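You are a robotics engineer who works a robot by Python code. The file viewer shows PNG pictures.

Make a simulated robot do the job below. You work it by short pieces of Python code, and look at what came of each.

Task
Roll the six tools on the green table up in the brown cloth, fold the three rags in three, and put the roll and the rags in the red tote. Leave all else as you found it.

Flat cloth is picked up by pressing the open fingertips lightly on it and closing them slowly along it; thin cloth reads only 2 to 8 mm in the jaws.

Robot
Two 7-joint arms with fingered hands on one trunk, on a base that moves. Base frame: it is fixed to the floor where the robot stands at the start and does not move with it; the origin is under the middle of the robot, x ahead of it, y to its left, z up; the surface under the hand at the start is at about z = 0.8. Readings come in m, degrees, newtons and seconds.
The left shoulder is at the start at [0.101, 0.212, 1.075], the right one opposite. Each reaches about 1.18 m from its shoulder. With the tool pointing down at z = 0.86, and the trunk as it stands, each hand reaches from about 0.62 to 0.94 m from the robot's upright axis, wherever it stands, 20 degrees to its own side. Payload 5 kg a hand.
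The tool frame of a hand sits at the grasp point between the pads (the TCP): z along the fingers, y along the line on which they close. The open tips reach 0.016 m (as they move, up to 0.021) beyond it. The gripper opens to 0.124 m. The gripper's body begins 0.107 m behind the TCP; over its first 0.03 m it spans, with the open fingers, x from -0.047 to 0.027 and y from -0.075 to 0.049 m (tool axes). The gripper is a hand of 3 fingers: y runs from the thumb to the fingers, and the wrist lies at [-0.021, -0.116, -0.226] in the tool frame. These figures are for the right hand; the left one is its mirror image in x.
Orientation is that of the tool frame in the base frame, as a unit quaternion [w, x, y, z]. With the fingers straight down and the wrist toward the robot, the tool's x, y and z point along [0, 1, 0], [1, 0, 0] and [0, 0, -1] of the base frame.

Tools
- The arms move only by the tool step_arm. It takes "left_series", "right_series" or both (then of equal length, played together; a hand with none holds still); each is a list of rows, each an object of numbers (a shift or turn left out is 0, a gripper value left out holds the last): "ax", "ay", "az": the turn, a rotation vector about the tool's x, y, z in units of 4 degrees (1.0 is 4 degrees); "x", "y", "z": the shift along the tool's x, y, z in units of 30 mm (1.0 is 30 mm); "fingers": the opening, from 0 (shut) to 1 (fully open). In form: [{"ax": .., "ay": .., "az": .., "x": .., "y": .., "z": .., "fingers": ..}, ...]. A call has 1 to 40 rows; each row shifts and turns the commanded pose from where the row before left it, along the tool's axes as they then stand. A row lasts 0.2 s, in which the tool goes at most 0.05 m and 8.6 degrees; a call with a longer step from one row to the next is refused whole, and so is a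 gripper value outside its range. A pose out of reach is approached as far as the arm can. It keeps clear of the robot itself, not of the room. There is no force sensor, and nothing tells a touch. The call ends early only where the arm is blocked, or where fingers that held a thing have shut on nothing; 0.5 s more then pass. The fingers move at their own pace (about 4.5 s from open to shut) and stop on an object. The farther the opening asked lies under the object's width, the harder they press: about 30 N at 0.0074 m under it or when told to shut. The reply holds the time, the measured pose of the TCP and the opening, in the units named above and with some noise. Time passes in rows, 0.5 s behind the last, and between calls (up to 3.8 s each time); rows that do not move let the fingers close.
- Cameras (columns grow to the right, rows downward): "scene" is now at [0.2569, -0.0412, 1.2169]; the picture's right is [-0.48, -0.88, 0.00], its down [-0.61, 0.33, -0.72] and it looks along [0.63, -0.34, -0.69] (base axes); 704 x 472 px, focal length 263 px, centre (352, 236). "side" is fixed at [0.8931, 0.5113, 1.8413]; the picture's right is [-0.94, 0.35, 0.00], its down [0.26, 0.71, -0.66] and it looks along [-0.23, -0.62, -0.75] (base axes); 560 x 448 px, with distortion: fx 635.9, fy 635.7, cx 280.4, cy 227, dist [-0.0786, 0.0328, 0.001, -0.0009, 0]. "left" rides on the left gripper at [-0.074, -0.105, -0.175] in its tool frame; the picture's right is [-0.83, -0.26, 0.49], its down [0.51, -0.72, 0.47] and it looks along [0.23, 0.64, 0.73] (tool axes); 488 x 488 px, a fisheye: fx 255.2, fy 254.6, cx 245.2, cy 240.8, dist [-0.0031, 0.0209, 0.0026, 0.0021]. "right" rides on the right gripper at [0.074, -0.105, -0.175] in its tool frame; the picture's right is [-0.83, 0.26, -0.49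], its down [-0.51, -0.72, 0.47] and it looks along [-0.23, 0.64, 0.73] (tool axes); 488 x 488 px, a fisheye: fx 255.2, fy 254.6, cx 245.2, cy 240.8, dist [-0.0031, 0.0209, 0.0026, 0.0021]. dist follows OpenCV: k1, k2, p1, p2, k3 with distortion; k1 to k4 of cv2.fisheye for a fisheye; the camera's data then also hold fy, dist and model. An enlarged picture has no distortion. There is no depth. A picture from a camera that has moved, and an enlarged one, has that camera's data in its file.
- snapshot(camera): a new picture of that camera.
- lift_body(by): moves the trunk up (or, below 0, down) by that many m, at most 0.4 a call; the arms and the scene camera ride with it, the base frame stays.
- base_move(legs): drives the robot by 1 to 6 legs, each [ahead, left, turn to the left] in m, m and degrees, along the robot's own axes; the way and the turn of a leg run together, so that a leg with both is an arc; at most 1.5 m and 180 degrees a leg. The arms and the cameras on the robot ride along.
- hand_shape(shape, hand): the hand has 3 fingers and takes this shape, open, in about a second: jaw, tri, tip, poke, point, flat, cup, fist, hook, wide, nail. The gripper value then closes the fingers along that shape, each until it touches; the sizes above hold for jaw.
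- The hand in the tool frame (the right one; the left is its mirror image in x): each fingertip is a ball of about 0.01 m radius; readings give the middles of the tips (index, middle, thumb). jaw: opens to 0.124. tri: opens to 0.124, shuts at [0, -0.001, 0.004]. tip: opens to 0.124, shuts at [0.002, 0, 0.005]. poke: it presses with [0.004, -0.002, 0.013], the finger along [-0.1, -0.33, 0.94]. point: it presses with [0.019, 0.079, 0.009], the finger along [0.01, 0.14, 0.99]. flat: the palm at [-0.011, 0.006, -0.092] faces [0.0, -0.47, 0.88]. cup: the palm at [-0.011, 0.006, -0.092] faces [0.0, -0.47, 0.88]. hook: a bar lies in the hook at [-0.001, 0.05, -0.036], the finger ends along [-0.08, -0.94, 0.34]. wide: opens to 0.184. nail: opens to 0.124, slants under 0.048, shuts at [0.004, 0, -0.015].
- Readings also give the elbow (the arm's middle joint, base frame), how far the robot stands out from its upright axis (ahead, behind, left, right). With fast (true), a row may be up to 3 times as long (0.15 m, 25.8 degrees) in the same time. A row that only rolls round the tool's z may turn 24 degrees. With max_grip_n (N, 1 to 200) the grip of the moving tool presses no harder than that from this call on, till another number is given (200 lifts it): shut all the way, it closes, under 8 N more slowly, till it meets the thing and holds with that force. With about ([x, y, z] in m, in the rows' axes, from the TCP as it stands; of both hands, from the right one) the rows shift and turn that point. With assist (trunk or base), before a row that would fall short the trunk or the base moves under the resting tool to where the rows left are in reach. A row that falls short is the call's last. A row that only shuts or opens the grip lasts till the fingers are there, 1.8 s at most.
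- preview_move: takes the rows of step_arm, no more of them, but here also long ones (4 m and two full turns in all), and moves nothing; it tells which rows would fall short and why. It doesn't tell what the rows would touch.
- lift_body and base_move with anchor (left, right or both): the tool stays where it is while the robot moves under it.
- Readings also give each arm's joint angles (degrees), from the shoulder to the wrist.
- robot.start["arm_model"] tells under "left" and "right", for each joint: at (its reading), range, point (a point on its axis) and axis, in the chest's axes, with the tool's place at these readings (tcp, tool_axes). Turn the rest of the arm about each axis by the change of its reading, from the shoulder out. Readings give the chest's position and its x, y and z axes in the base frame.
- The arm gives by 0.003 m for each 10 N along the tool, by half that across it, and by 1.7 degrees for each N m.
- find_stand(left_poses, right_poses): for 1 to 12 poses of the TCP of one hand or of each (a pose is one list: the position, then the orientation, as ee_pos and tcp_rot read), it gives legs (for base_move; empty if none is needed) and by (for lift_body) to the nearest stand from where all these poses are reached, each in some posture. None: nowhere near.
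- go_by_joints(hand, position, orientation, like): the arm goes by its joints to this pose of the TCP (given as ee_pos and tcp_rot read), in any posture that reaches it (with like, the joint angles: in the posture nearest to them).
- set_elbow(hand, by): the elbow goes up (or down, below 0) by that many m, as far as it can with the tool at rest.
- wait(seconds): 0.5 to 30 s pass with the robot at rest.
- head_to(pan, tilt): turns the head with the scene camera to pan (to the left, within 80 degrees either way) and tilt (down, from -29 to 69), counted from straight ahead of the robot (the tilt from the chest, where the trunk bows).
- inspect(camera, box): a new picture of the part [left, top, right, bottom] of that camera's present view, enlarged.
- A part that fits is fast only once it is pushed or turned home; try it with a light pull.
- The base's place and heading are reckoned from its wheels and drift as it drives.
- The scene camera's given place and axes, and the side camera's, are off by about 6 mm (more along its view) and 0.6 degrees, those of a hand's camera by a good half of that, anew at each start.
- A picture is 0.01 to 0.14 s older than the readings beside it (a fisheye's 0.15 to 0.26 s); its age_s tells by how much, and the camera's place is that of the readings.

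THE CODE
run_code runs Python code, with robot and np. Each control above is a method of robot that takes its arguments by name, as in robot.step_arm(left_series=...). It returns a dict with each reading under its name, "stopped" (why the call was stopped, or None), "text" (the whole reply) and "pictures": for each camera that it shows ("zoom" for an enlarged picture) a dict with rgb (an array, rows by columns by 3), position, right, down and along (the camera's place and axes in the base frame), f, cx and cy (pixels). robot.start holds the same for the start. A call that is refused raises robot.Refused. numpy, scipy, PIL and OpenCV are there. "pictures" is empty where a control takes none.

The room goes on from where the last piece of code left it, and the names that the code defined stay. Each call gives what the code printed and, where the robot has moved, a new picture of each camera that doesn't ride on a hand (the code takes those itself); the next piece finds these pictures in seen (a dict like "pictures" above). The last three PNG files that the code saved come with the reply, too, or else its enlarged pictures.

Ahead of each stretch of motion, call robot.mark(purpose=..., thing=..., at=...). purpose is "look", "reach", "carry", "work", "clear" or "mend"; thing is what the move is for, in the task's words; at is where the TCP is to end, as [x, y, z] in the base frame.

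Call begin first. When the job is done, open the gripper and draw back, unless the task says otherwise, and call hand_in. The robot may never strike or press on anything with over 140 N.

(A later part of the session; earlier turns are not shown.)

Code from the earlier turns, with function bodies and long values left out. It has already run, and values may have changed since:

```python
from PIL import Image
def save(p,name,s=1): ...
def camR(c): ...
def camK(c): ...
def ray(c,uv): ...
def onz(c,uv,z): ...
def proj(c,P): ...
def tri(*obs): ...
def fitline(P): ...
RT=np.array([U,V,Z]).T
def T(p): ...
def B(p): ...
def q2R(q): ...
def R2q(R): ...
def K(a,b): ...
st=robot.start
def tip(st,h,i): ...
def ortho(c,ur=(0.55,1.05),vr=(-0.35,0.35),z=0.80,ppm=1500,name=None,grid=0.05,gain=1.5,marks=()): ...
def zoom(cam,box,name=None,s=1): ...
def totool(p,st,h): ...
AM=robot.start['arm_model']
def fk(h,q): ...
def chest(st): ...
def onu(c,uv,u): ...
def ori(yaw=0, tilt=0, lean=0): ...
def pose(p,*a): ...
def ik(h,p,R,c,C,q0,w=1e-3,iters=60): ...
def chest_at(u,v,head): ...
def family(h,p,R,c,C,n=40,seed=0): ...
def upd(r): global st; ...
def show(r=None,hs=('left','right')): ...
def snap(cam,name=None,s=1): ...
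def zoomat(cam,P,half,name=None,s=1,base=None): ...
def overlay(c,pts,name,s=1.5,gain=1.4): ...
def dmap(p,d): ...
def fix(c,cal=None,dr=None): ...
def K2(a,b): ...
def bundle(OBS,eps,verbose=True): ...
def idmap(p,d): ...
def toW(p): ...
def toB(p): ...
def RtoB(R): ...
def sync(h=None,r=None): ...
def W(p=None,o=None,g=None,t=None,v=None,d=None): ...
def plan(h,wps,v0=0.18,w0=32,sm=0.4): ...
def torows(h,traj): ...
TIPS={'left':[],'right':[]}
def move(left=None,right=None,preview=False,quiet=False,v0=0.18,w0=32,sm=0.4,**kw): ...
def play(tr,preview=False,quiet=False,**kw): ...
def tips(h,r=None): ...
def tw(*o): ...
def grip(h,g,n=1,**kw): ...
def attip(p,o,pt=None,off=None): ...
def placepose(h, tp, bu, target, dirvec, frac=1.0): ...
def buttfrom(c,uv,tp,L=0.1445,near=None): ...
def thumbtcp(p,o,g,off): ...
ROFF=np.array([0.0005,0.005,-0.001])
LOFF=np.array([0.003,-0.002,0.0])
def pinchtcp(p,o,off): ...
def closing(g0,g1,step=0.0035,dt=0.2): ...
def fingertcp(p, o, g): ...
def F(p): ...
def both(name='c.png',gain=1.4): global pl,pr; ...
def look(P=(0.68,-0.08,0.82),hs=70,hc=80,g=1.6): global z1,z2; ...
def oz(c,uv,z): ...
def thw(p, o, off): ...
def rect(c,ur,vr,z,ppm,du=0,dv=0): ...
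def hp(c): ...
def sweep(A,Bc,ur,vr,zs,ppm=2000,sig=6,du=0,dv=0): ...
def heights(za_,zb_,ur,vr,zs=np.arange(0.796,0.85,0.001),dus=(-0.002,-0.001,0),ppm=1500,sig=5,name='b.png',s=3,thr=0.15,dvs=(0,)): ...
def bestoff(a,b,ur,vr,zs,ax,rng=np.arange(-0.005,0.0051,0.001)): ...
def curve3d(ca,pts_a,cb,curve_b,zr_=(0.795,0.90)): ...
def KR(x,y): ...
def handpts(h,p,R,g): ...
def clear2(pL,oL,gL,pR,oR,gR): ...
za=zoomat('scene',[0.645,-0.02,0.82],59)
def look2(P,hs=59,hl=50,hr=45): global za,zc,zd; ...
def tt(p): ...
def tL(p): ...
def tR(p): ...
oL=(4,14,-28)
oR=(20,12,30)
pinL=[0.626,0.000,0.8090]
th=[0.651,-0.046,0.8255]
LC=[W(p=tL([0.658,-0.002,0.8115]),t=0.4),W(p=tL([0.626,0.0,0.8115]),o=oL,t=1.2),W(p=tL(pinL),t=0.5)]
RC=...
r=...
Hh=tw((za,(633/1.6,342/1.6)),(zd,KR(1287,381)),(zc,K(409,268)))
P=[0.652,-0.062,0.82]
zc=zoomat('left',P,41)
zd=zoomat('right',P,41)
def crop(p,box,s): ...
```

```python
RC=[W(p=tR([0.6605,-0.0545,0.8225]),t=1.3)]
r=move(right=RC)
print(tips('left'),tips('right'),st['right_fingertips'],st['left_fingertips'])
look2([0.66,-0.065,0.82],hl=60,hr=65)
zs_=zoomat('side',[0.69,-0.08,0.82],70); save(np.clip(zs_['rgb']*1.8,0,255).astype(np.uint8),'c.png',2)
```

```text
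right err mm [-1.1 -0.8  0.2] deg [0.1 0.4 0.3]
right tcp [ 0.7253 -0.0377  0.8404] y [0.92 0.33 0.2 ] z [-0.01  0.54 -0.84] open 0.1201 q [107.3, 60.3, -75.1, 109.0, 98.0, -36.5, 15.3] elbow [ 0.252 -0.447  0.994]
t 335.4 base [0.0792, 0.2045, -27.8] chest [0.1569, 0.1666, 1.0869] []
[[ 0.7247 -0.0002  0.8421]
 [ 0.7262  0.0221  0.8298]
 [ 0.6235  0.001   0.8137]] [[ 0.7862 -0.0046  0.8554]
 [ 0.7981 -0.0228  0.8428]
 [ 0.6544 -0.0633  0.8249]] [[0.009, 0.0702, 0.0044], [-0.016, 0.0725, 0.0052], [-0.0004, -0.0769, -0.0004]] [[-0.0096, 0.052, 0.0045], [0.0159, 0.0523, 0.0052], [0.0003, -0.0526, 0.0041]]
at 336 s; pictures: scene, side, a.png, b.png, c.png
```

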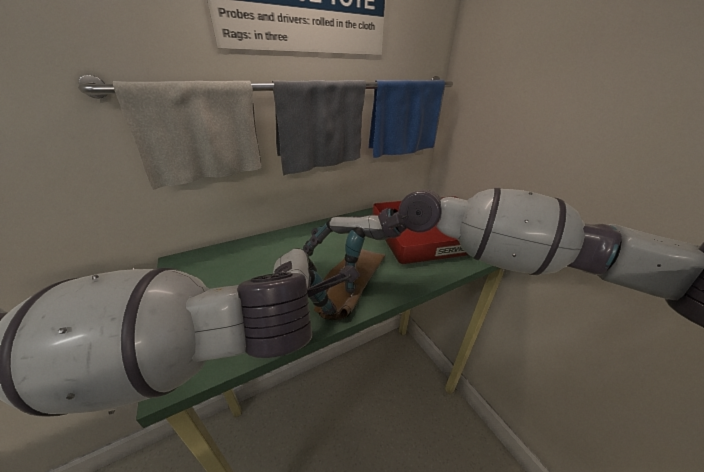

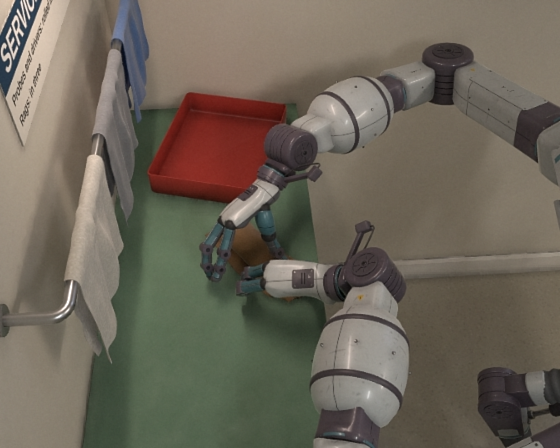

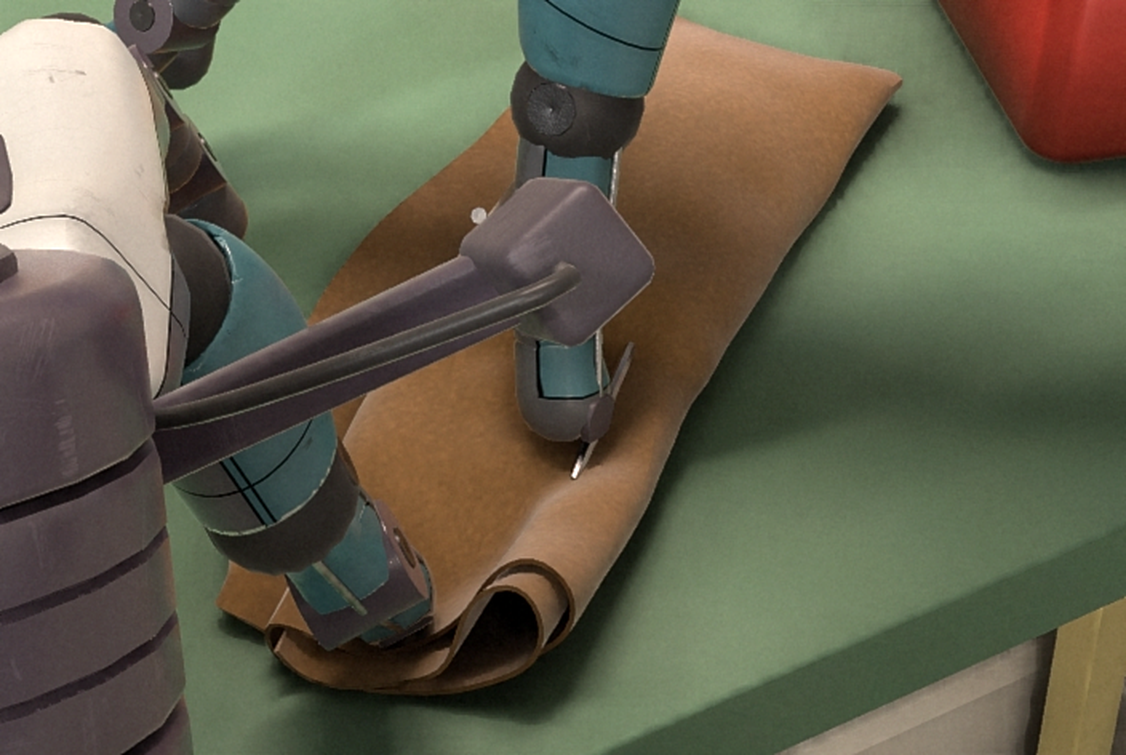

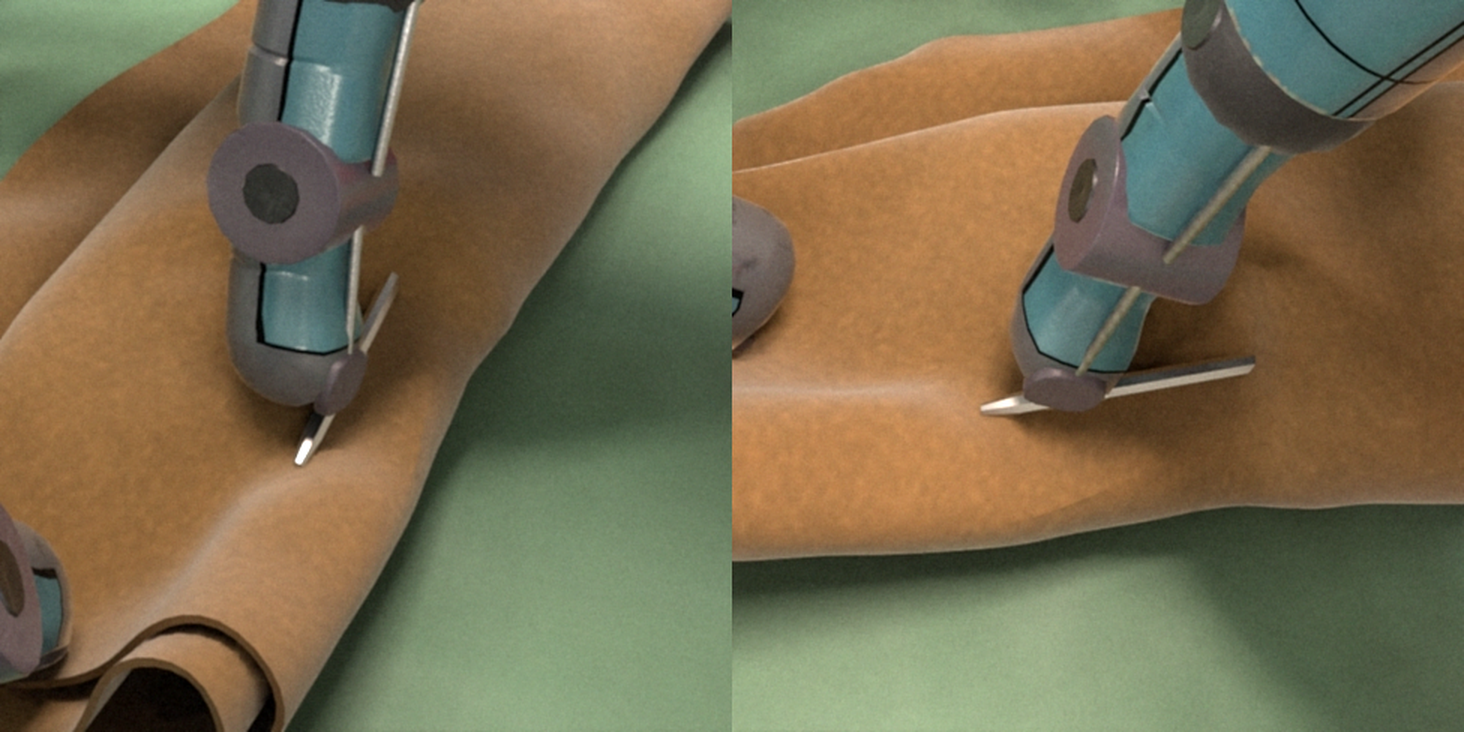

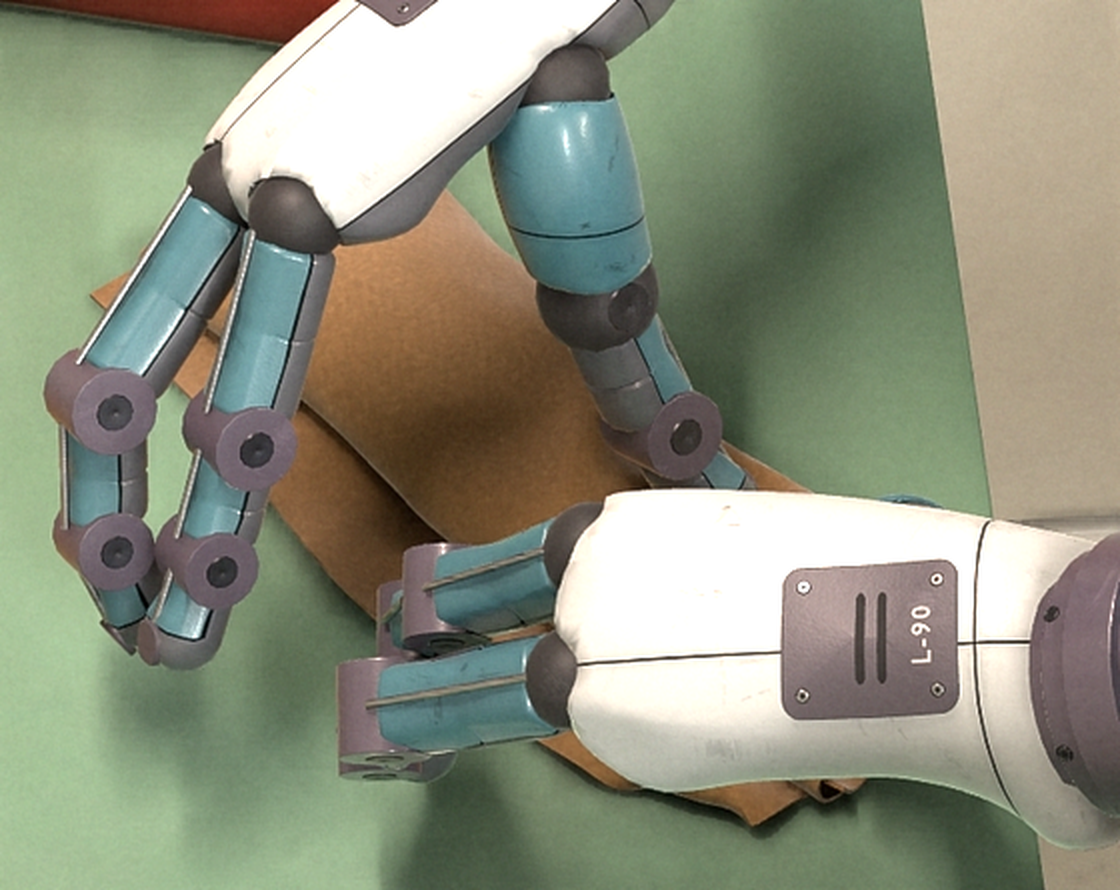

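```python
RC=[W(p=tR([0.668,-0.072,0.8225]),t=1.2)]
LC=[W(t=1.2),W(p=tL([0.622,0.012,0.85]),t=0.8)]
r=move(left=LC,right=RC)
print(tips('left'),tips('right'),st['right_fingertips'])
look2([0.66,-0.065,0.82],hl=60,hr=75)
```

```text
left err mm [-1.5 -1.4  1. ] deg [ 0.   0.  -0.2]
right err mm [-1.2 -1.5 -0.6] deg [0.2 0.1 0.5]
left tcp [0.6687 0.0175 0.8669] y [0.97 0.07 0.24] z [ 0.25 -0.45 -0.86] open 0.0836 q [116.9, 33.7, -87.9, 131.5, 24.5, -88.4, 118.4] elbow [0.609 0.56  1.005]
right tcp [ 0.7327 -0.0559  0.8396] y [0.92 0.33 0.2 ] z [-0.01  0.53 -0.85] open 0.1211 q [107.6, 60.7, -75.3, 107.0, 100.9, -37.0, 11.7] elbow [ 0.249 -0.447  0.997]
t 338.3 base [0.0792, 0.2045, -27.8] chest [0.157, 0.1662, 1.0872] []
[[0.7194 0.0109 0.8799]
 [0.7211 0.0333 0.8677]
 [0.6164 0.0128 0.8513]] [[ 0.7938 -0.023   0.8544]
 [ 0.8055 -0.0413  0.8419]
 [ 0.661  -0.0822  0.8247]] [[0.009, 0.0702, 0.0044], [-0.016, 0.0725, 0.0052], [-0.0005, -0.0778, -0.0011]]
at 338 s; pictures: scene, side, a.png, b.png
```

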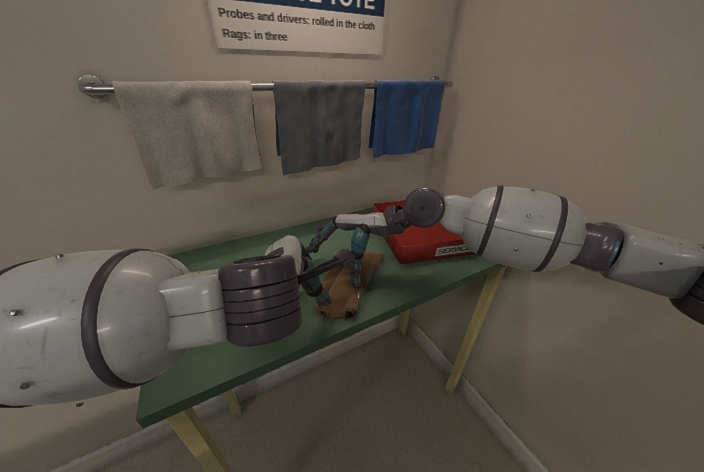

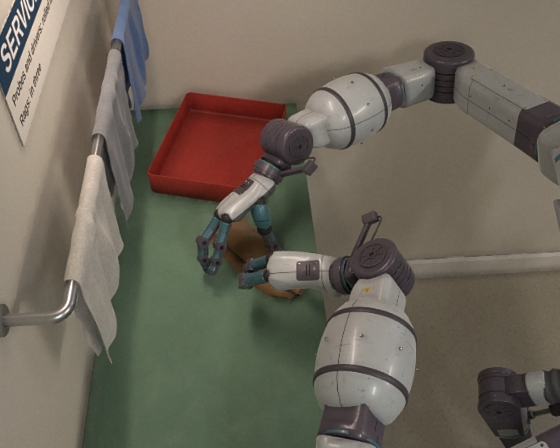

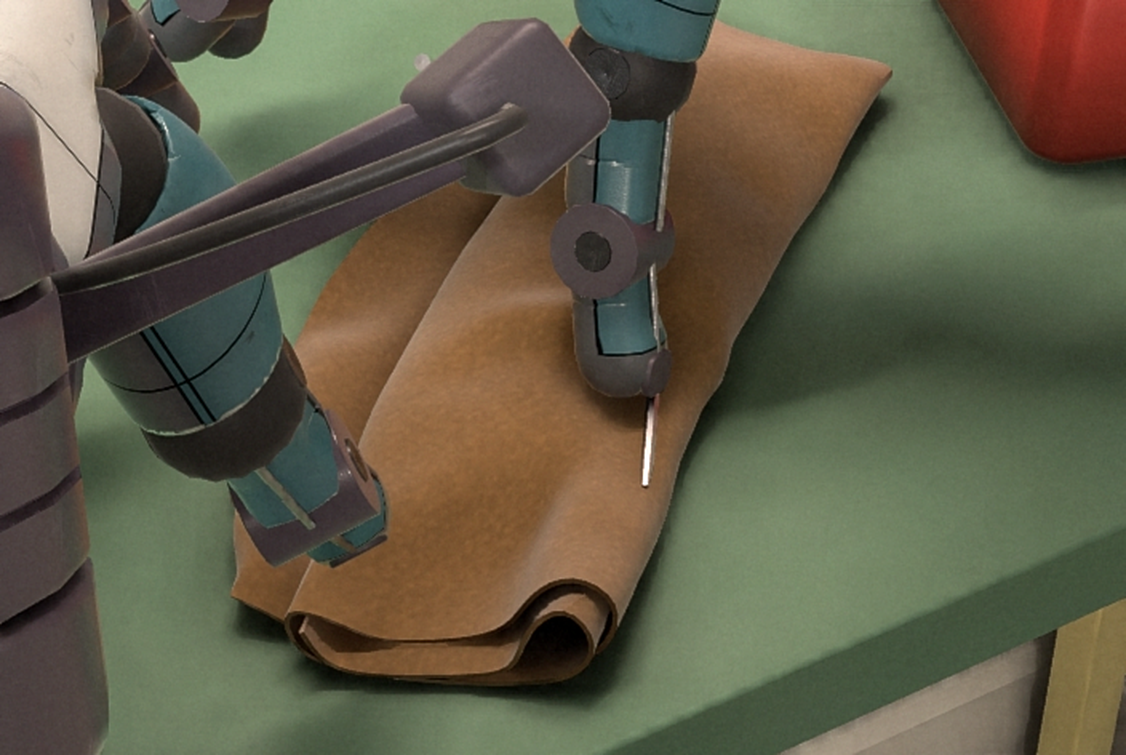

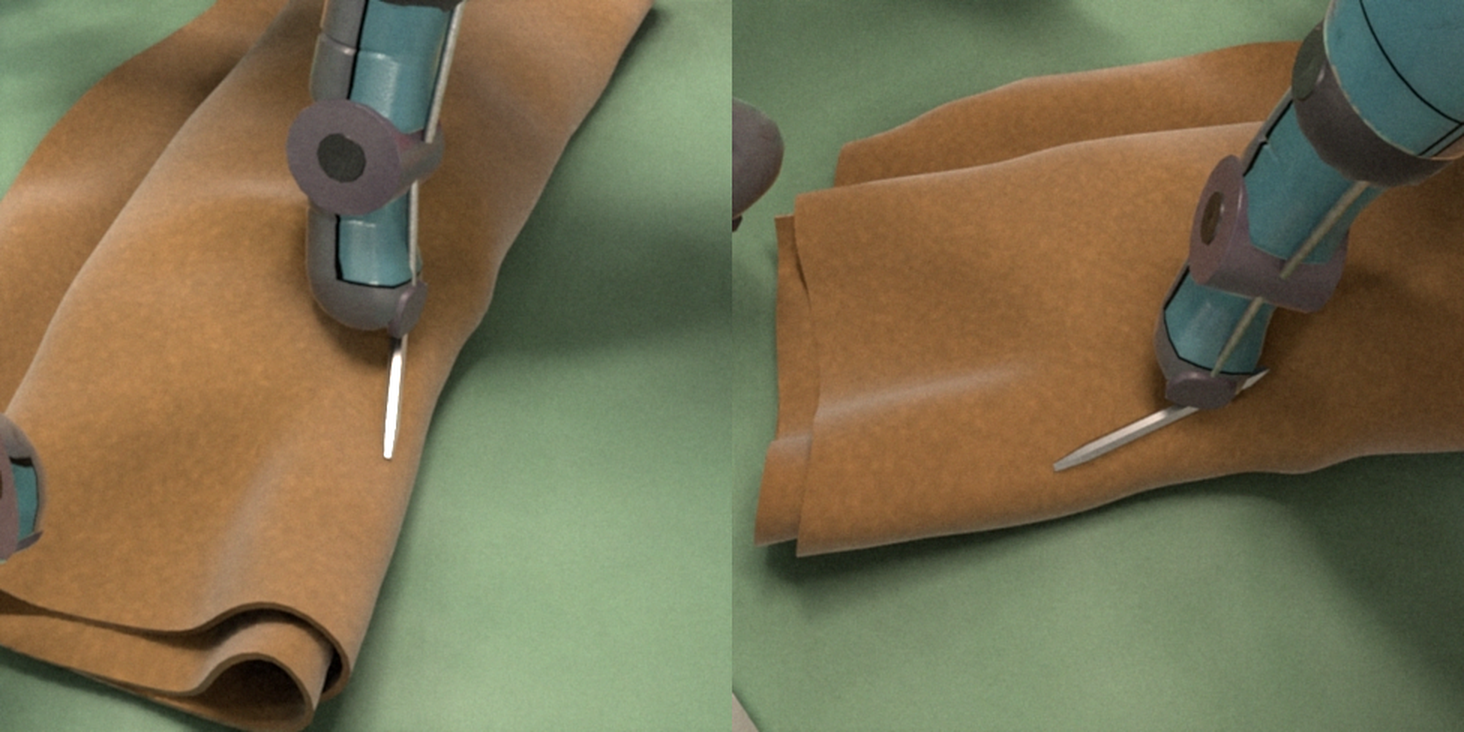

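```python
show()
import inspect as _i
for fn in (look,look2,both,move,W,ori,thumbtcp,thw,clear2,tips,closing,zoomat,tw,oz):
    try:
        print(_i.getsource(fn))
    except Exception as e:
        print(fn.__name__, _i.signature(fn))
look((0.68,-0.08,0.82),0.16,0.16)
```

```text
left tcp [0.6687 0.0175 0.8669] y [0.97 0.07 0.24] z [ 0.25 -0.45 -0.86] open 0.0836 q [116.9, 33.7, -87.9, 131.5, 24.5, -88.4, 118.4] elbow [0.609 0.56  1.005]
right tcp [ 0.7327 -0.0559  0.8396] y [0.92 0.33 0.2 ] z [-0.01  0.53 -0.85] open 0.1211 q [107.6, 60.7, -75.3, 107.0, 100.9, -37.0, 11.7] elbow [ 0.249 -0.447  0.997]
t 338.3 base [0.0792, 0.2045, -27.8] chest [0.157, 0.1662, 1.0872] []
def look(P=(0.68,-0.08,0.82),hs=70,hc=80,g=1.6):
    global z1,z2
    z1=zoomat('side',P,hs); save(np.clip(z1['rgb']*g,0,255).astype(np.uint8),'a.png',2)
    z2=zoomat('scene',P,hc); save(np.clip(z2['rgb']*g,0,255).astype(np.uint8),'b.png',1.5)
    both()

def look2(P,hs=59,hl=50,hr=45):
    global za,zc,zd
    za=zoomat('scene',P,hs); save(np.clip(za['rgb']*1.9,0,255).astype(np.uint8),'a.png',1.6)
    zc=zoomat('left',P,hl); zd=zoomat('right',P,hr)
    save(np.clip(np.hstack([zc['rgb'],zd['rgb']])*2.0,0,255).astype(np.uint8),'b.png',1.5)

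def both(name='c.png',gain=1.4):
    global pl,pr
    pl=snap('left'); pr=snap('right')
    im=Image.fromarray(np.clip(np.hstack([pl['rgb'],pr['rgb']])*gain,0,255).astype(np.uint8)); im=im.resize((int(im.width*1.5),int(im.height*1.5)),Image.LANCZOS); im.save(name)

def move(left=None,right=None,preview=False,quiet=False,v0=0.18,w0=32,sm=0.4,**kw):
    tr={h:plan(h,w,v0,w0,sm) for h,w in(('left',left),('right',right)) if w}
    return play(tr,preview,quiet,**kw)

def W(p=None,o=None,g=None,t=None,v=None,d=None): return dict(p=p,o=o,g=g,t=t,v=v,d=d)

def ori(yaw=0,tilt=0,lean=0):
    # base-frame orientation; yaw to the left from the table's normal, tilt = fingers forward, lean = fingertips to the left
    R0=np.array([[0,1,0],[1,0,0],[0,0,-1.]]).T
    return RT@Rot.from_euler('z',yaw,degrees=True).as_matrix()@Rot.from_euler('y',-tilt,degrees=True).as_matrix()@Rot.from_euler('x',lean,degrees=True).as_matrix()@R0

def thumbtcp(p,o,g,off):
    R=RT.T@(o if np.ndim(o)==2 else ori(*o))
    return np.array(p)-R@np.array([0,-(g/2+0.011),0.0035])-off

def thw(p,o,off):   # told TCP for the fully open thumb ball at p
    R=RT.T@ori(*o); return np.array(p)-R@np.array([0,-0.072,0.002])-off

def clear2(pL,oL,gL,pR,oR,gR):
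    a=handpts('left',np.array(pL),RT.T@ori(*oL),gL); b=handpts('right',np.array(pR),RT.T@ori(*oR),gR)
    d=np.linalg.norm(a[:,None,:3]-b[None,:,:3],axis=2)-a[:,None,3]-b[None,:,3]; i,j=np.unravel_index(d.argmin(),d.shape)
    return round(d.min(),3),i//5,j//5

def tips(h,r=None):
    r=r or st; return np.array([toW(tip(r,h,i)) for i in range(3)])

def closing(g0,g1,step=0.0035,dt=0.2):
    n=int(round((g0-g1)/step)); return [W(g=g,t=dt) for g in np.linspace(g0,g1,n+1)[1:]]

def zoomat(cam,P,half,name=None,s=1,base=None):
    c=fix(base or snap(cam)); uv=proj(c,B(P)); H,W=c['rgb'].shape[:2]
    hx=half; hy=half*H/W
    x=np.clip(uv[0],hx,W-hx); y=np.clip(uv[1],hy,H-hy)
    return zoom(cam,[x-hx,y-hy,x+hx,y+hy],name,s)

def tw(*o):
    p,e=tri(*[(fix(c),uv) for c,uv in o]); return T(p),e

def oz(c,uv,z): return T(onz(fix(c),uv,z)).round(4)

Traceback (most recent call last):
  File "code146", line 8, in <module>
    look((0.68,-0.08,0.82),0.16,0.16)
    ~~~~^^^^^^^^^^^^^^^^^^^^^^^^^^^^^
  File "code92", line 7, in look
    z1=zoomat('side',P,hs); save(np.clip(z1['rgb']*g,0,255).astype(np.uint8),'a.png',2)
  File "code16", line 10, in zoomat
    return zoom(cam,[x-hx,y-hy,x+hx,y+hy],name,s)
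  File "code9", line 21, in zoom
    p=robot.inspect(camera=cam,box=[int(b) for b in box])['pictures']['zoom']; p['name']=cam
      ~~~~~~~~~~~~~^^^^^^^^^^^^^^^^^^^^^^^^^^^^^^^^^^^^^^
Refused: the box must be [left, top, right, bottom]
at 338 s; pictures: none, as the robot has not moved
```

```python
look((0.68,-0.08,0.82),70,80)
```

```text
at 338 s; pictures: a.png, b.png, c.png
```

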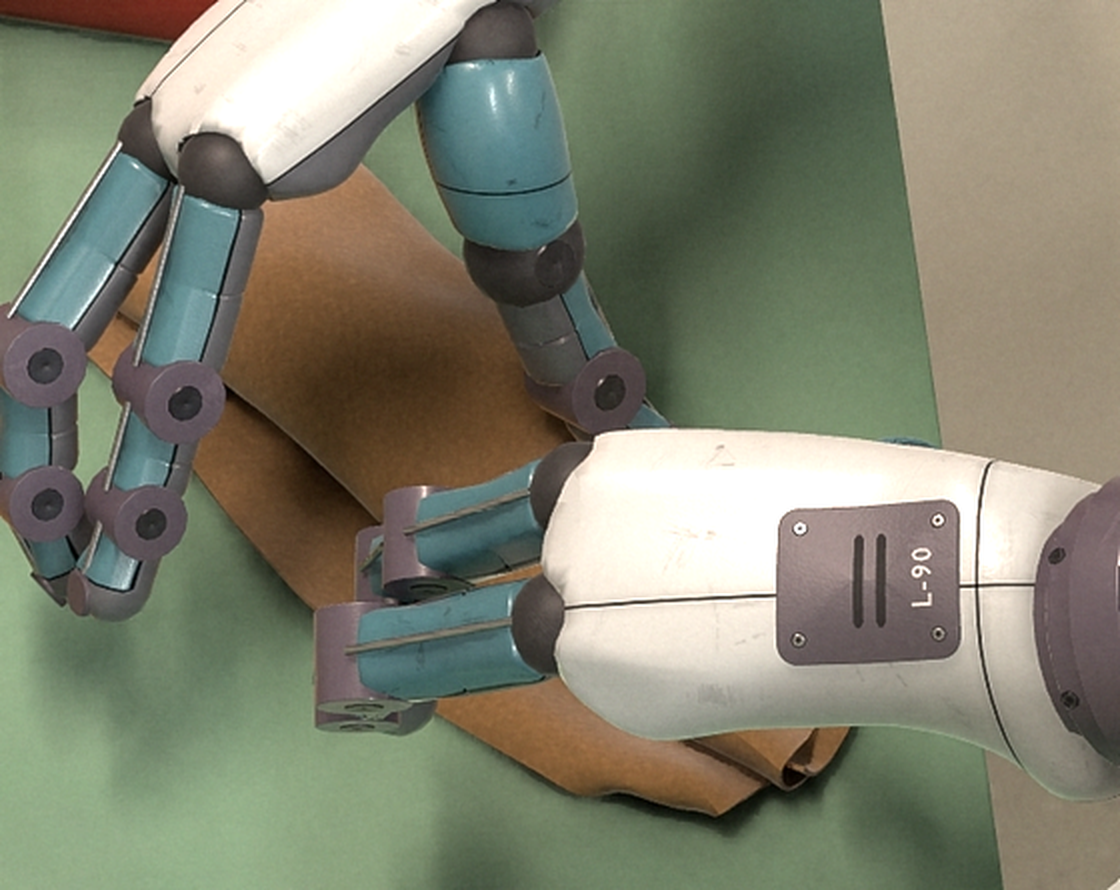

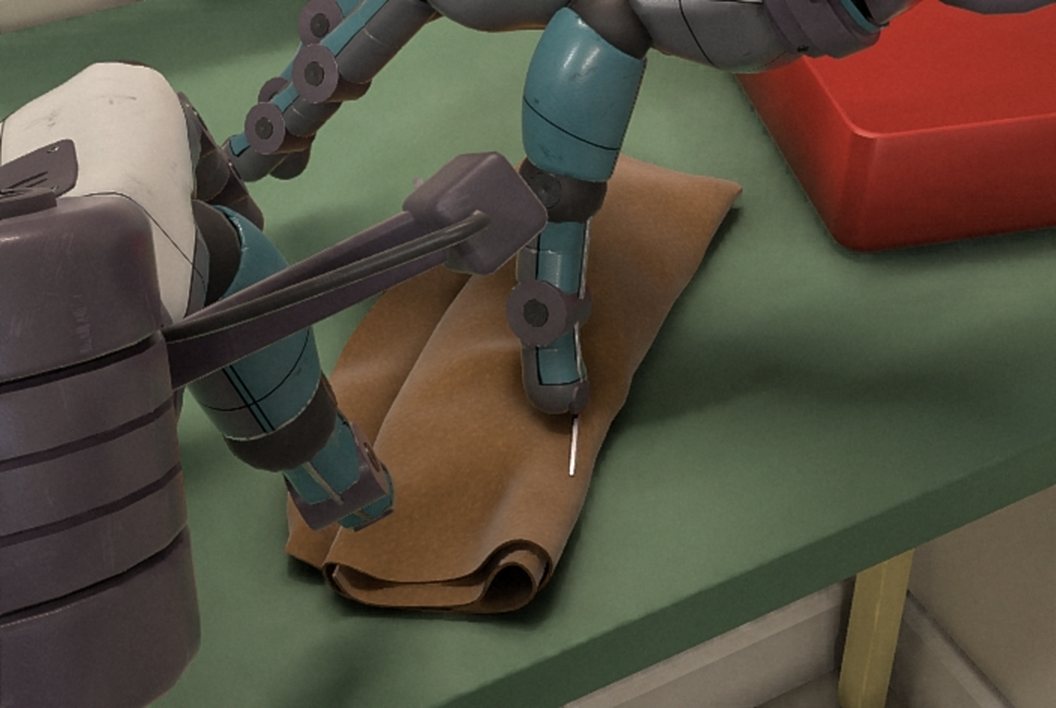

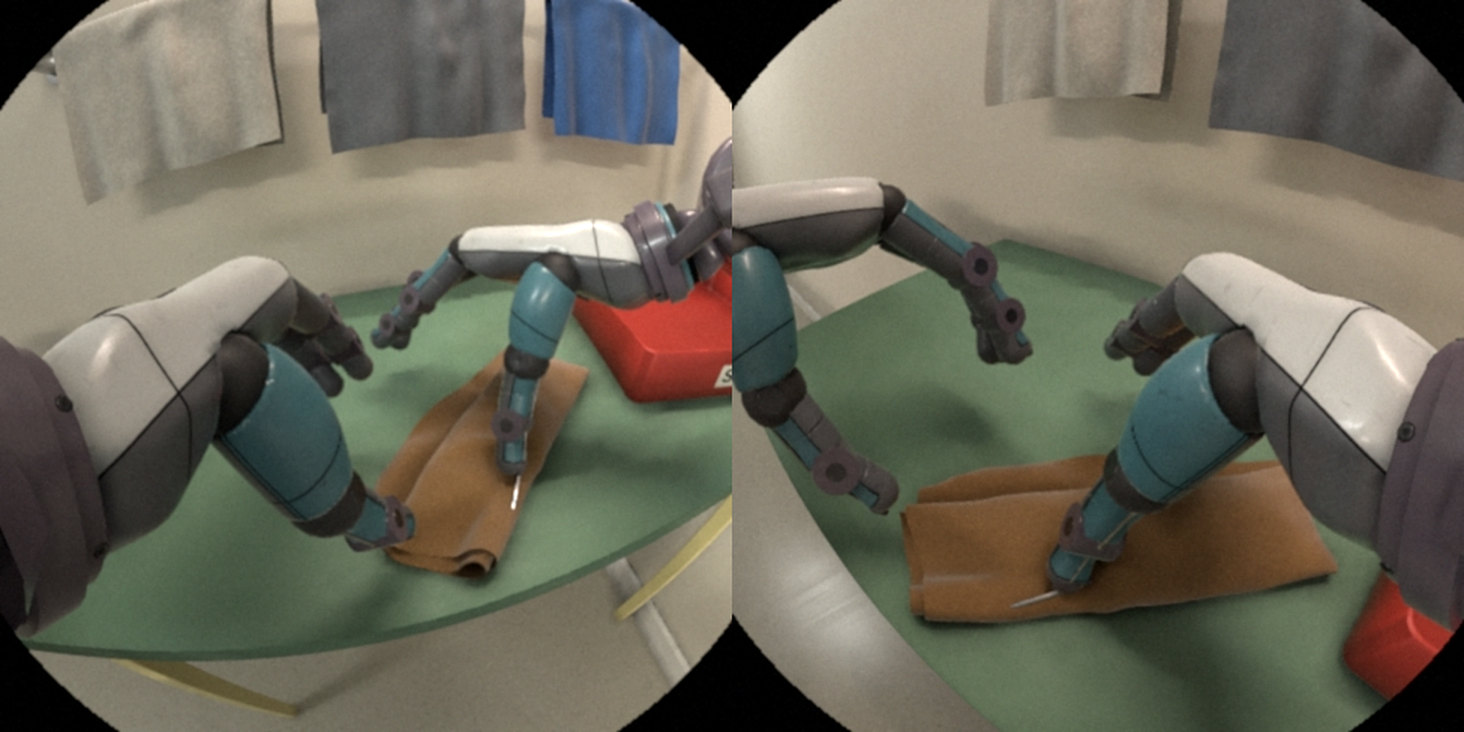

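```python
look2((0.64,-0.055,0.815),45,42,42)
print(tips('left').round(4)); print(tips('right').round(4))
```

```text
[[0.7194 0.0109 0.8799]
 [0.7211 0.0333 0.8677]
 [0.6164 0.0128 0.8513]]
[[ 0.7938 -0.023   0.8544]
 [ 0.8055 -0.0413  0.8419]
 [ 0.661  -0.0822  0.8247]]
at 338 s; pictures: a.png, b.png
```

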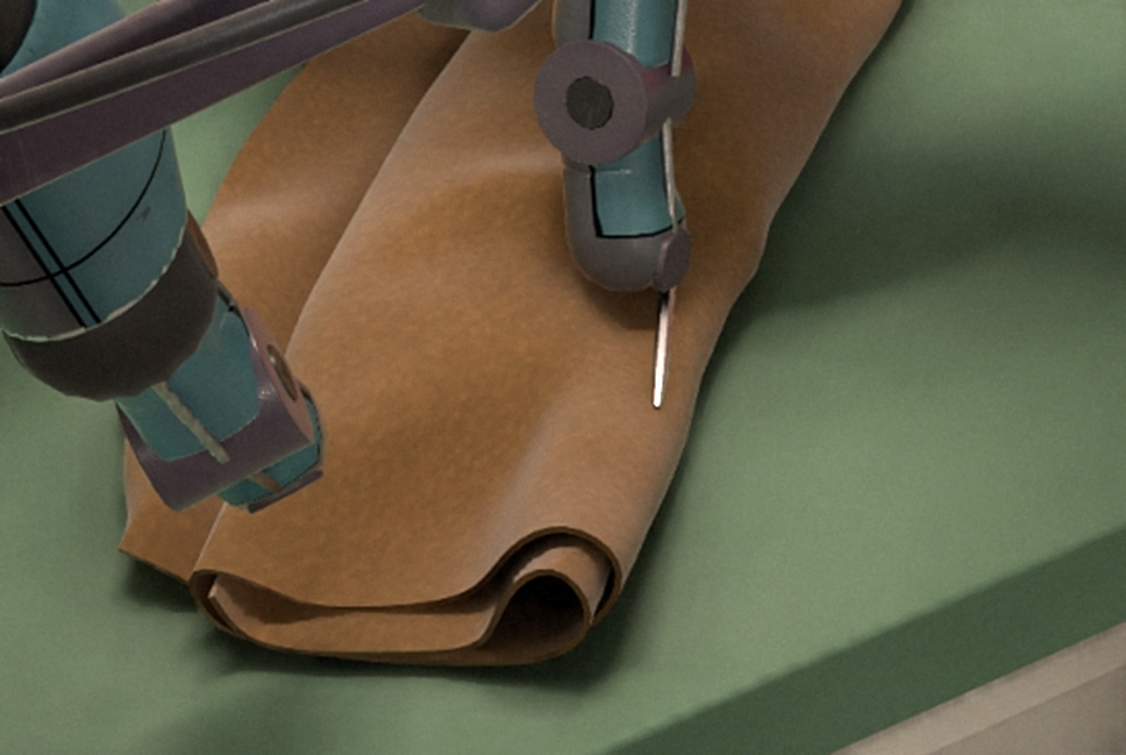

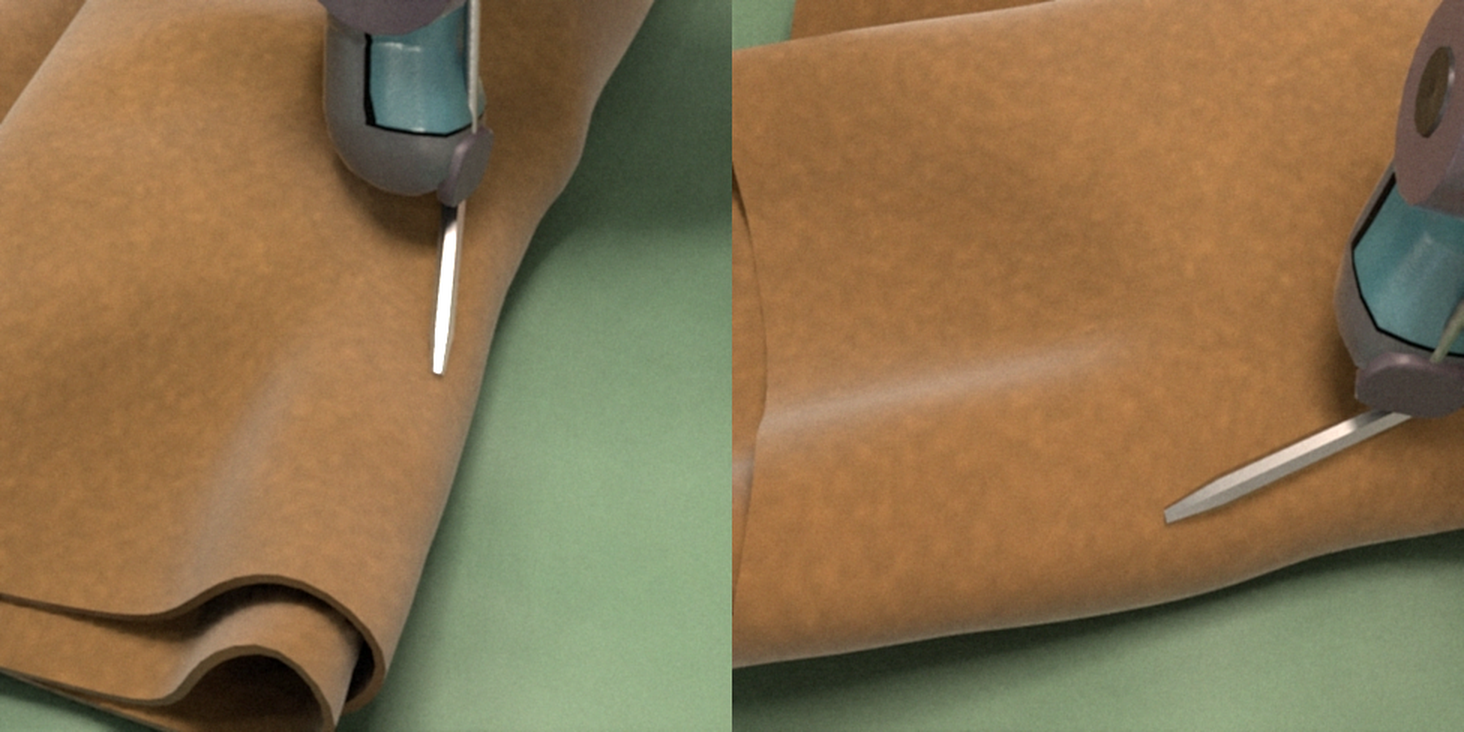

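```python
A=lambda x,y:(x/1.6,y/1.6)
L_=lambda x,y:(x/1.5,y/1.5)
print('tip',tw((za,A(657,406)),(zc,L_(438,374)),(zd,KR(1166,517))))
print('tip2',tw((zc,L_(438,374)),(zd,KR(1166,517))))
for z in (0.811,0.814,0.817):
    print(z,'root L',oz(zc,L_(453,208),z),'R',oz(zd,KR(1400,415),z),'S',oz(za,A(667,295),z))
print('lobe top',tw((za,A(560,528)),(zc,L_(268,577))))
print('valley',tw((za,A(400,607)),(zc,L_(115,615))))
for nm,uv,z in (('near end',(620,590),0.81),('near bottom',(570,655),0.80),('far end',(192,580),0.815),('tail corner',(121,549),0.805),('near edge a',(690,440),0.808),('near edge b',(760,270),0.808),('near edge c',(900,0),0.808),('far a',(300,320),0.815),('far b',(465,35),0.815)):
    print(nm,oz(za,A(*uv),z))
```

```text
tip (array([ 0.6307, -0.0693,  0.8103]), array([0.0008, 0.0023, 0.0031]))
tip2 (array([ 0.6306, -0.0695,  0.8095]), array([0.0027, 0.0027]))
0.811 root L [ 0.6559 -0.0829  0.811 ] R [ 0.6506 -0.0861  0.811 ] S [ 0.6546 -0.0842  0.811 ]
0.814 root L [ 0.654  -0.0814  0.814 ] R [ 0.6499 -0.0867  0.814 ] S [ 0.6519 -0.0826  0.814 ]
0.817 root L [ 0.6521 -0.0799  0.817 ] R [ 0.6491 -0.0874  0.817 ] S [ 0.6492 -0.081   0.817 ]
lobe top (array([ 0.6079, -0.0346,  0.8195]), array([0.0024, 0.0024]))
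valley (array([ 0.6172, -0.0146,  0.8018]), array([0.0024, 0.0024]))
near end [ 0.5983 -0.0437  0.81  ]
near bottom [ 0.5975 -0.034   0.8   ]
far end [0.6287 0.0204 0.815 ]
tail corner [0.6489 0.0257 0.805 ]
near edge a [ 0.6238 -0.0717  0.808 ]
near edge b [ 0.6552 -0.1046  0.808 ]
near edge c [ 0.7112 -0.1717  0.808 ]
far a [ 0.6757 -0.0198  0.815 ]
far b [ 0.7345 -0.082   0.815 ]
at 338 s; pictures: none, as the robot has not moved
```

```python
for h in TIPS:
    sh={}
    for s,g,t in TIPS[h]: sh.setdefault(s,[]).append(round(g,3))
    print(h,{s:sorted(set(v))[:12] for s,v in sh.items()})
for h in TIPS:
    for s,g,t in TIPS[h]:
        if s!='jaw': print(h,s,g,t)
print(st.keys())
res=[]
for yR in (40,50):
  for lR in (0,10,20):
    for yL in (0,15,30):
      for lL in (-30,-42):
        for gL in (0.0,0.04):
          oL_=(yL,12,lL); oR_=(yR,0,lR)
          pL=thumbtcp((0.613,-0.036,0.816),oL_,gL,LOFF)
          RR=RT.T@ori(*oR_); pR=np.array([0.635,-0.072,0.81])-RR@np.array([0.004,0,-0.005])
          res.append((clear2(pL,oL_,gL,pR,oR_,0.014),oR_,oL_,gL))
for r in sorted(res,key=lambda r:-r[0][0])[:40]: print(r)
```

```text
nail 0.0227 [[-0.0052, 0.0206, -0.0145], [0.0125, -0.0048, -0.0565], [-0.0031, -0.0228, -0.0161]]
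left nail 0.0042 [[-0.0064, 0.0114, -0.014], [0.0133, -0.0028, -0.0679], [-0.002, -0.0163, -0.0162]]
left nail 0.0042 [[-0.0064, 0.0114, -0.014], [0.0133, -0.0028, -0.0679], [-0.0035, -0.0145, -0.0162]]
left nail 0.0042 [[-0.0064, 0.0114, -0.014], [0.0133, -0.0028, -0.0679], [-0.0035, -0.0145, -0.0162]]
left nail 0.021 [[-0.0048, 0.0213, -0.0137], [0.0128, -0.005, -0.0571], [-0.0024, -0.0219, -0.0164]]
left nail 0.021 [[-0.0048, 0.0213, -0.0137], [0.0128, -0.005, -0.0571], [-0.0024, -0.0219, -0.0164]]
left nail 0.0024 [[-0.007, 0.0104, -0.0135], [0.0127, -0.0043, -0.0682], [-0.0028, -0.016, -0.0158]]
left nail 0.0024 [[-0.007, 0.0104, -0.0135], [0.0127, -0.0043, -0.0682], [-0.0028, -0.016, -0.0158]]
left nail 0.0024 [[-0.007, 0.0104, -0.0135], [0.0127, -0.0043, -0.0682], [-0.0028, -0.016, -0.0158]]
left nail 0.0227 [[-0.0055, 0.0212, -0.0136], [0.0129, -0.0051, -0.0568], [-0.0029, -0.0223, -0.0168]]
left nail 0.0227 [[-0.0055, 0.0212, -0.0136], [0.0129, -0.0051, -0.0568], [-0.0029, -0.0223, -0.0168]]
left nail 0.0227 [[-0.0055, 0.0212, -0.0136], [0.0129, -0.0051, -0.0568], [-0.0029, -0.0223, -0.0168]]
left nail 0.0038 [[-0.0077, 0.0107, -0.0132], [0.0116, -0.0032, -0.0679], [-0.0024, -0.0152, -0.0157]]
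left nail 0.0035 [[-0.0049, 0.0097, -0.0133], [0.0116, -0.0035, -0.0694], [-0.0047, -0.0159, -0.016]]
left nail 0.0035 [[-0.0049, 0.0097, -0.0133], [0.0116, -0.0035, -0.0694], [-0.0025, -0.0156, -0.0165]]
left nail 0.0217 [[-0.0046, 0.0206, -0.0137], [0.0119, -0.0038, -0.0567], [-0.0027, -0.0222, -0.0157]]
right nail 0.0262 [[0.0046, 0.0238, -0.0146], [-0.0132, -0.0041, -0.0566], [0.0033, -0.0242, -0.0161]]
right nail 0.0206 [[0.0048, 0.0215, -0.0138], [-0.0131, -0.0049, -0.0573], [0.002, -0.0232, -0.0161]]
right nail 0.0035 [[0.0058, 0.0108, -0.0138], [-0.0125, -0.0024, -0.0686], [0.0023, -0.0162, -0.0165]]
right nail 0.0035 [[0.0058, 0.0108, -0.0138], [-0.0125, -0.0024, -0.0686], [0.0023, -0.0162, -0.0165]]
right nail 0.0203 [[0.0058, 0.0208, -0.0149], [-0.0129, -0.0053, -0.0567], [0.0019, -0.0206, -0.0166]]
right point 0.0 [[0.0186, 0.0781, -0.0002], [-0.014, -0.0079, -0.0705], [0.023, 0.037, -0.0325]]
right point 0.0 [[0.0186, 0.0781, -0.0002], [-0.014, -0.0079, -0.0705], [0.023, 0.037, -0.0325]]
right point 0.0 [[0.0186, 0.0781, -0.0002], [-0.014, -0.0079, -0.0705], [0.023, 0.037, -0.0325]]
right point 0.119 [[0.0191, 0.0786, -0.0018], [-0.014, -0.0079, -0.0705], [0.023, 0.037, -0.0325]]
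right point 0.119 [[0.0194, 0.0776, -0.0001], [-0.014, -0.0079, -0.0705], [0.023, 0.037, -0.0325]]
right point 0.0 [[0.0194, 0.0769, 0.0014], [-0.014, -0.0079, -0.0705], [0.023, 0.037, -0.0325]]
right point 0.119 [[0.018, 0.0768, 0.0003], [-0.014, -0.0079, -0.0705], [0.023, 0.037, -0.0325]]
right point 0.119 [[0.018, 0.0768, 0.0003], [-0.014, -0.0079, -0.0705], [0.023, 0.037, -0.0325]]
right point 0.119 [[0.018, 0.0768, 0.0003], [-0.014, -0.0079, -0.0705], [0.023, 0.037, -0.0325]]
right point 0.119 [[0.018, 0.0768, 0.0003], [-0.014, -0.0079, -0.0705], [0.023, 0.037, -0.0325]]
right nail 0.0234 [[0.0048, 0.021, -0.0139], [-0.0129, -0.0047, -0.0555], [0.0028, -0.0234, -0.0159]]
right nail 0.0234 [[0.0048, 0.021, -0.0139], [-0.0129, -0.0047, -0.0555], [0.0028, -0.0234, -0.0159]]
right nail 0.0053 [[0.0054, 0.0112, -0.0149], [-0.0135, -0.0039, -0.0695], [0.0028, -0.0158, -0.0164]]
right nail 0.0046 [[0.0054, 0.0112, -0.0149], [-0.0135, -0.0039, -0.0695], [0.0027, -0.0166, -0.0157]]
right nail 0.0046 [[0.0054, 0.0112, -0.0149], [-0.0135, -0.0039, -0.0695], [0.0027, -0.0166, -0.0157]]
right nail 0.0234 [[0.005, 0.022, -0.0142], [-0.0137, -0.0037, -0.0566], [0.0029, -0.0238, -0.0161]]
right nail 0.0234 [[0.005, 0.022, -0.0142], [-0.0137, -0.0037, -0.0566], [0.0029, -0.0238, -0.0161]]
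right nail 0.0042 [[0.0059, 0.0102, -0.0145], [-0.0128, -0.0029, -0.0692], [0.0029, -0.0161, -0.0168]]
right nail 0.0042 [[0.0059, 0.0102, -0.0145], [-0.0128, -0.0029, -0.0692], [0.0029, -0.0161, -0.0168]]
right nail 0.0042 [[0.0059, 0.0102, -0.0145], [-0.0128, -0.0029, -0.0692], [0.0029, -0.0161, -0.0168]]
right nail 0.0238 [[0.0051, 0.0204, -0.0155], [-0.0136, -0.0045, -0.0568], [0.0027, -0.0229, -0.0162]]
dict_keys(['stopped', 'text', 't', 'left_ee_pos', 'left_tcp_rot', 'left_opening', 'left_shape', 'left_fingertips', 'left_joint angles', 'left_elbow', 'right_ee_pos', 'right_tcp_rot', 'right_opening', 'right_shape', 'right_fingertips', 'right_joint angles', 'right_elbow', "left joints allow a turn about the tool's z of", "right joints allow a turn about the tool's z of", 'trunk travel left (down, up)', 'robot x, y, heading', 'stands out', 'chest position', 'chest axes', 'head pan, tilt', 'pictures'])
((np.float64(0.007), np.int64(0), np.int64(0)), (40, 0, 20), (30, 12, -30), 0.04)
((np.float64(0.007), np.int64(0), np.int64(0)), (40, 0, 20), (30, 12, -42), 0.04)
((np.float64(0.005), np.int64(0), np.int64(0)), (40, 0, 20), (30, 12, -42), 0.0)
((np.float64(0.004), np.int64(0), np.int64(0)), (40, 0, 0), (30, 12, -42), 0.0)
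((np.float64(0.004), np.int64(0), np.int64(0)), (40, 0, 10), (30, 12, -42), 0.0)
((np.float64(0.003), np.int64(0), np.int64(0)), (40, 0, 10), (30, 12, -30), 0.0)
((np.float64(0.003), np.int64(0), np.int64(0)), (40, 0, 20), (30, 12, -30), 0.0)
((np.float64(0.002), np.int64(0), np.int64(0)), (40, 0, 10), (30, 12, -30), 0.04)
((np.float64(0.002), np.int64(0), np.int64(0)), (40, 0, 10), (30, 12, -42), 0.04)
((np.float64(0.001), np.int64(0), np.int64(0)), (40, 0, 10), (15, 12, -42), 0.0)
((np.float64(0.001), np.int64(0), np.int64(0)), (40, 0, 20), (15, 12, -42), 0.0)
((np.float64(0.0), np.int64(0), np.int64(0)), (40, 0, 0), (15, 12, -42), 0.0)
((np.float64(-0.0), np.int64(0), np.int64(0)), (40, 0, 20), (0, 12, -42), 0.0)
((np.float64(-0.0), np.int64(0), np.int64(0)), (40, 0, 20), (15, 12, -30), 0.0)
((np.float64(0.0), np.int64(0), np.int64(0)), (50, 0, 20), (30, 12, -42), 0.0)
((np.float64(-0.0), np.int64(0), np.int64(0)), (50, 0, 20), (30, 12, -42), 0.04)
((np.float64(-0.001), np.int64(0), np.int64(0)), (40, 0, 10), (0, 12, -42), 0.0)
((np.float64(-0.001), np.int64(0), np.int64(0)), (40, 0, 10), (15, 12, -30), 0.0)
((np.float64(-0.001), np.int64(0), np.int64(0)), (40, 0, 20), (0, 12, -30), 0.0)
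((np.float64(-0.001), np.int64(0), np.int64(0)), (50, 0, 10), (30, 12, -42), 0.0)
((np.float64(-0.001), np.int64(0), np.int64(0)), (50, 0, 20), (30, 12, -30), 0.0)
((np.float64(-0.001), np.int64(0), np.int64(0)), (50, 0, 20), (30, 12, -30), 0.04)
((np.float64(-0.002), np.int64(0), np.int64(1)), (40, 0, 0), (15, 12, -30), 0.0)
((np.float64(-0.002), np.int64(0), np.int64(0)), (50, 0, 0), (30, 12, -42), 0.0)
((np.float64(-0.002), np.int64(0), np.int64(0)), (50, 0, 10), (30, 12, -30), 0.0)
((np.float64(-0.003), np.int64(0), np.int64(0)), (40, 0, 0), (30, 12, -42), 0.04)
((np.float64(-0.003), np.int64(1), np.int64(1)), (40, 0, 10), (0, 12, -30), 0.0)
((np.float64(-0.003), np.int64(0), np.int64(0)), (50, 0, 0), (30, 12, -30), 0.0)
((np.float64(-0.003), np.int64(0), np.int64(0)), (50, 0, 20), (15, 12, -42), 0.0)
((np.float64(-0.004), np.int64(0), np.int64(0)), (50, 0, 10), (15, 12, -42), 0.0)
((np.float64(-0.004), np.int64(0), np.int64(0)), (50, 0, 10), (30, 12, -30), 0.04)
((np.float64(-0.004), np.int64(0), np.int64(0)), (50, 0, 10), (30, 12, -42), 0.04)
((np.float64(-0.004), np.int64(0), np.int64(0)), (50, 0, 20), (0, 12, -42), 0.0)
((np.float64(-0.005), np.int64(0), np.int64(1)), (50, 0, 0), (15, 12, -42), 0.0)
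((np.float64(-0.005), np.int64(0), np.int64(0)), (50, 0, 10), (15, 12, -30), 0.0)
((np.float64(-0.005), np.int64(0), np.int64(0)), (50, 0, 20), (15, 12, -30), 0.0)
((np.float64(-0.006), np.int64(0), np.int64(0)), (50, 0, 20), (0, 12, -30), 0.0)
((np.float64(-0.007), np.int64(0), np.int64(1)), (40, 0, 0), (0, 12, -42), 0.0)
((np.float64(-0.008), np.int64(0), np.int64(0)), (40, 0, 20), (15, 12, -30), 0.04)
((np.float64(-0.008), np.int64(0), np.int64(0)), (40, 0, 20), (15, 12, -42), 0.04)
at 338 s; pictures: none, as the robot has not moved
```

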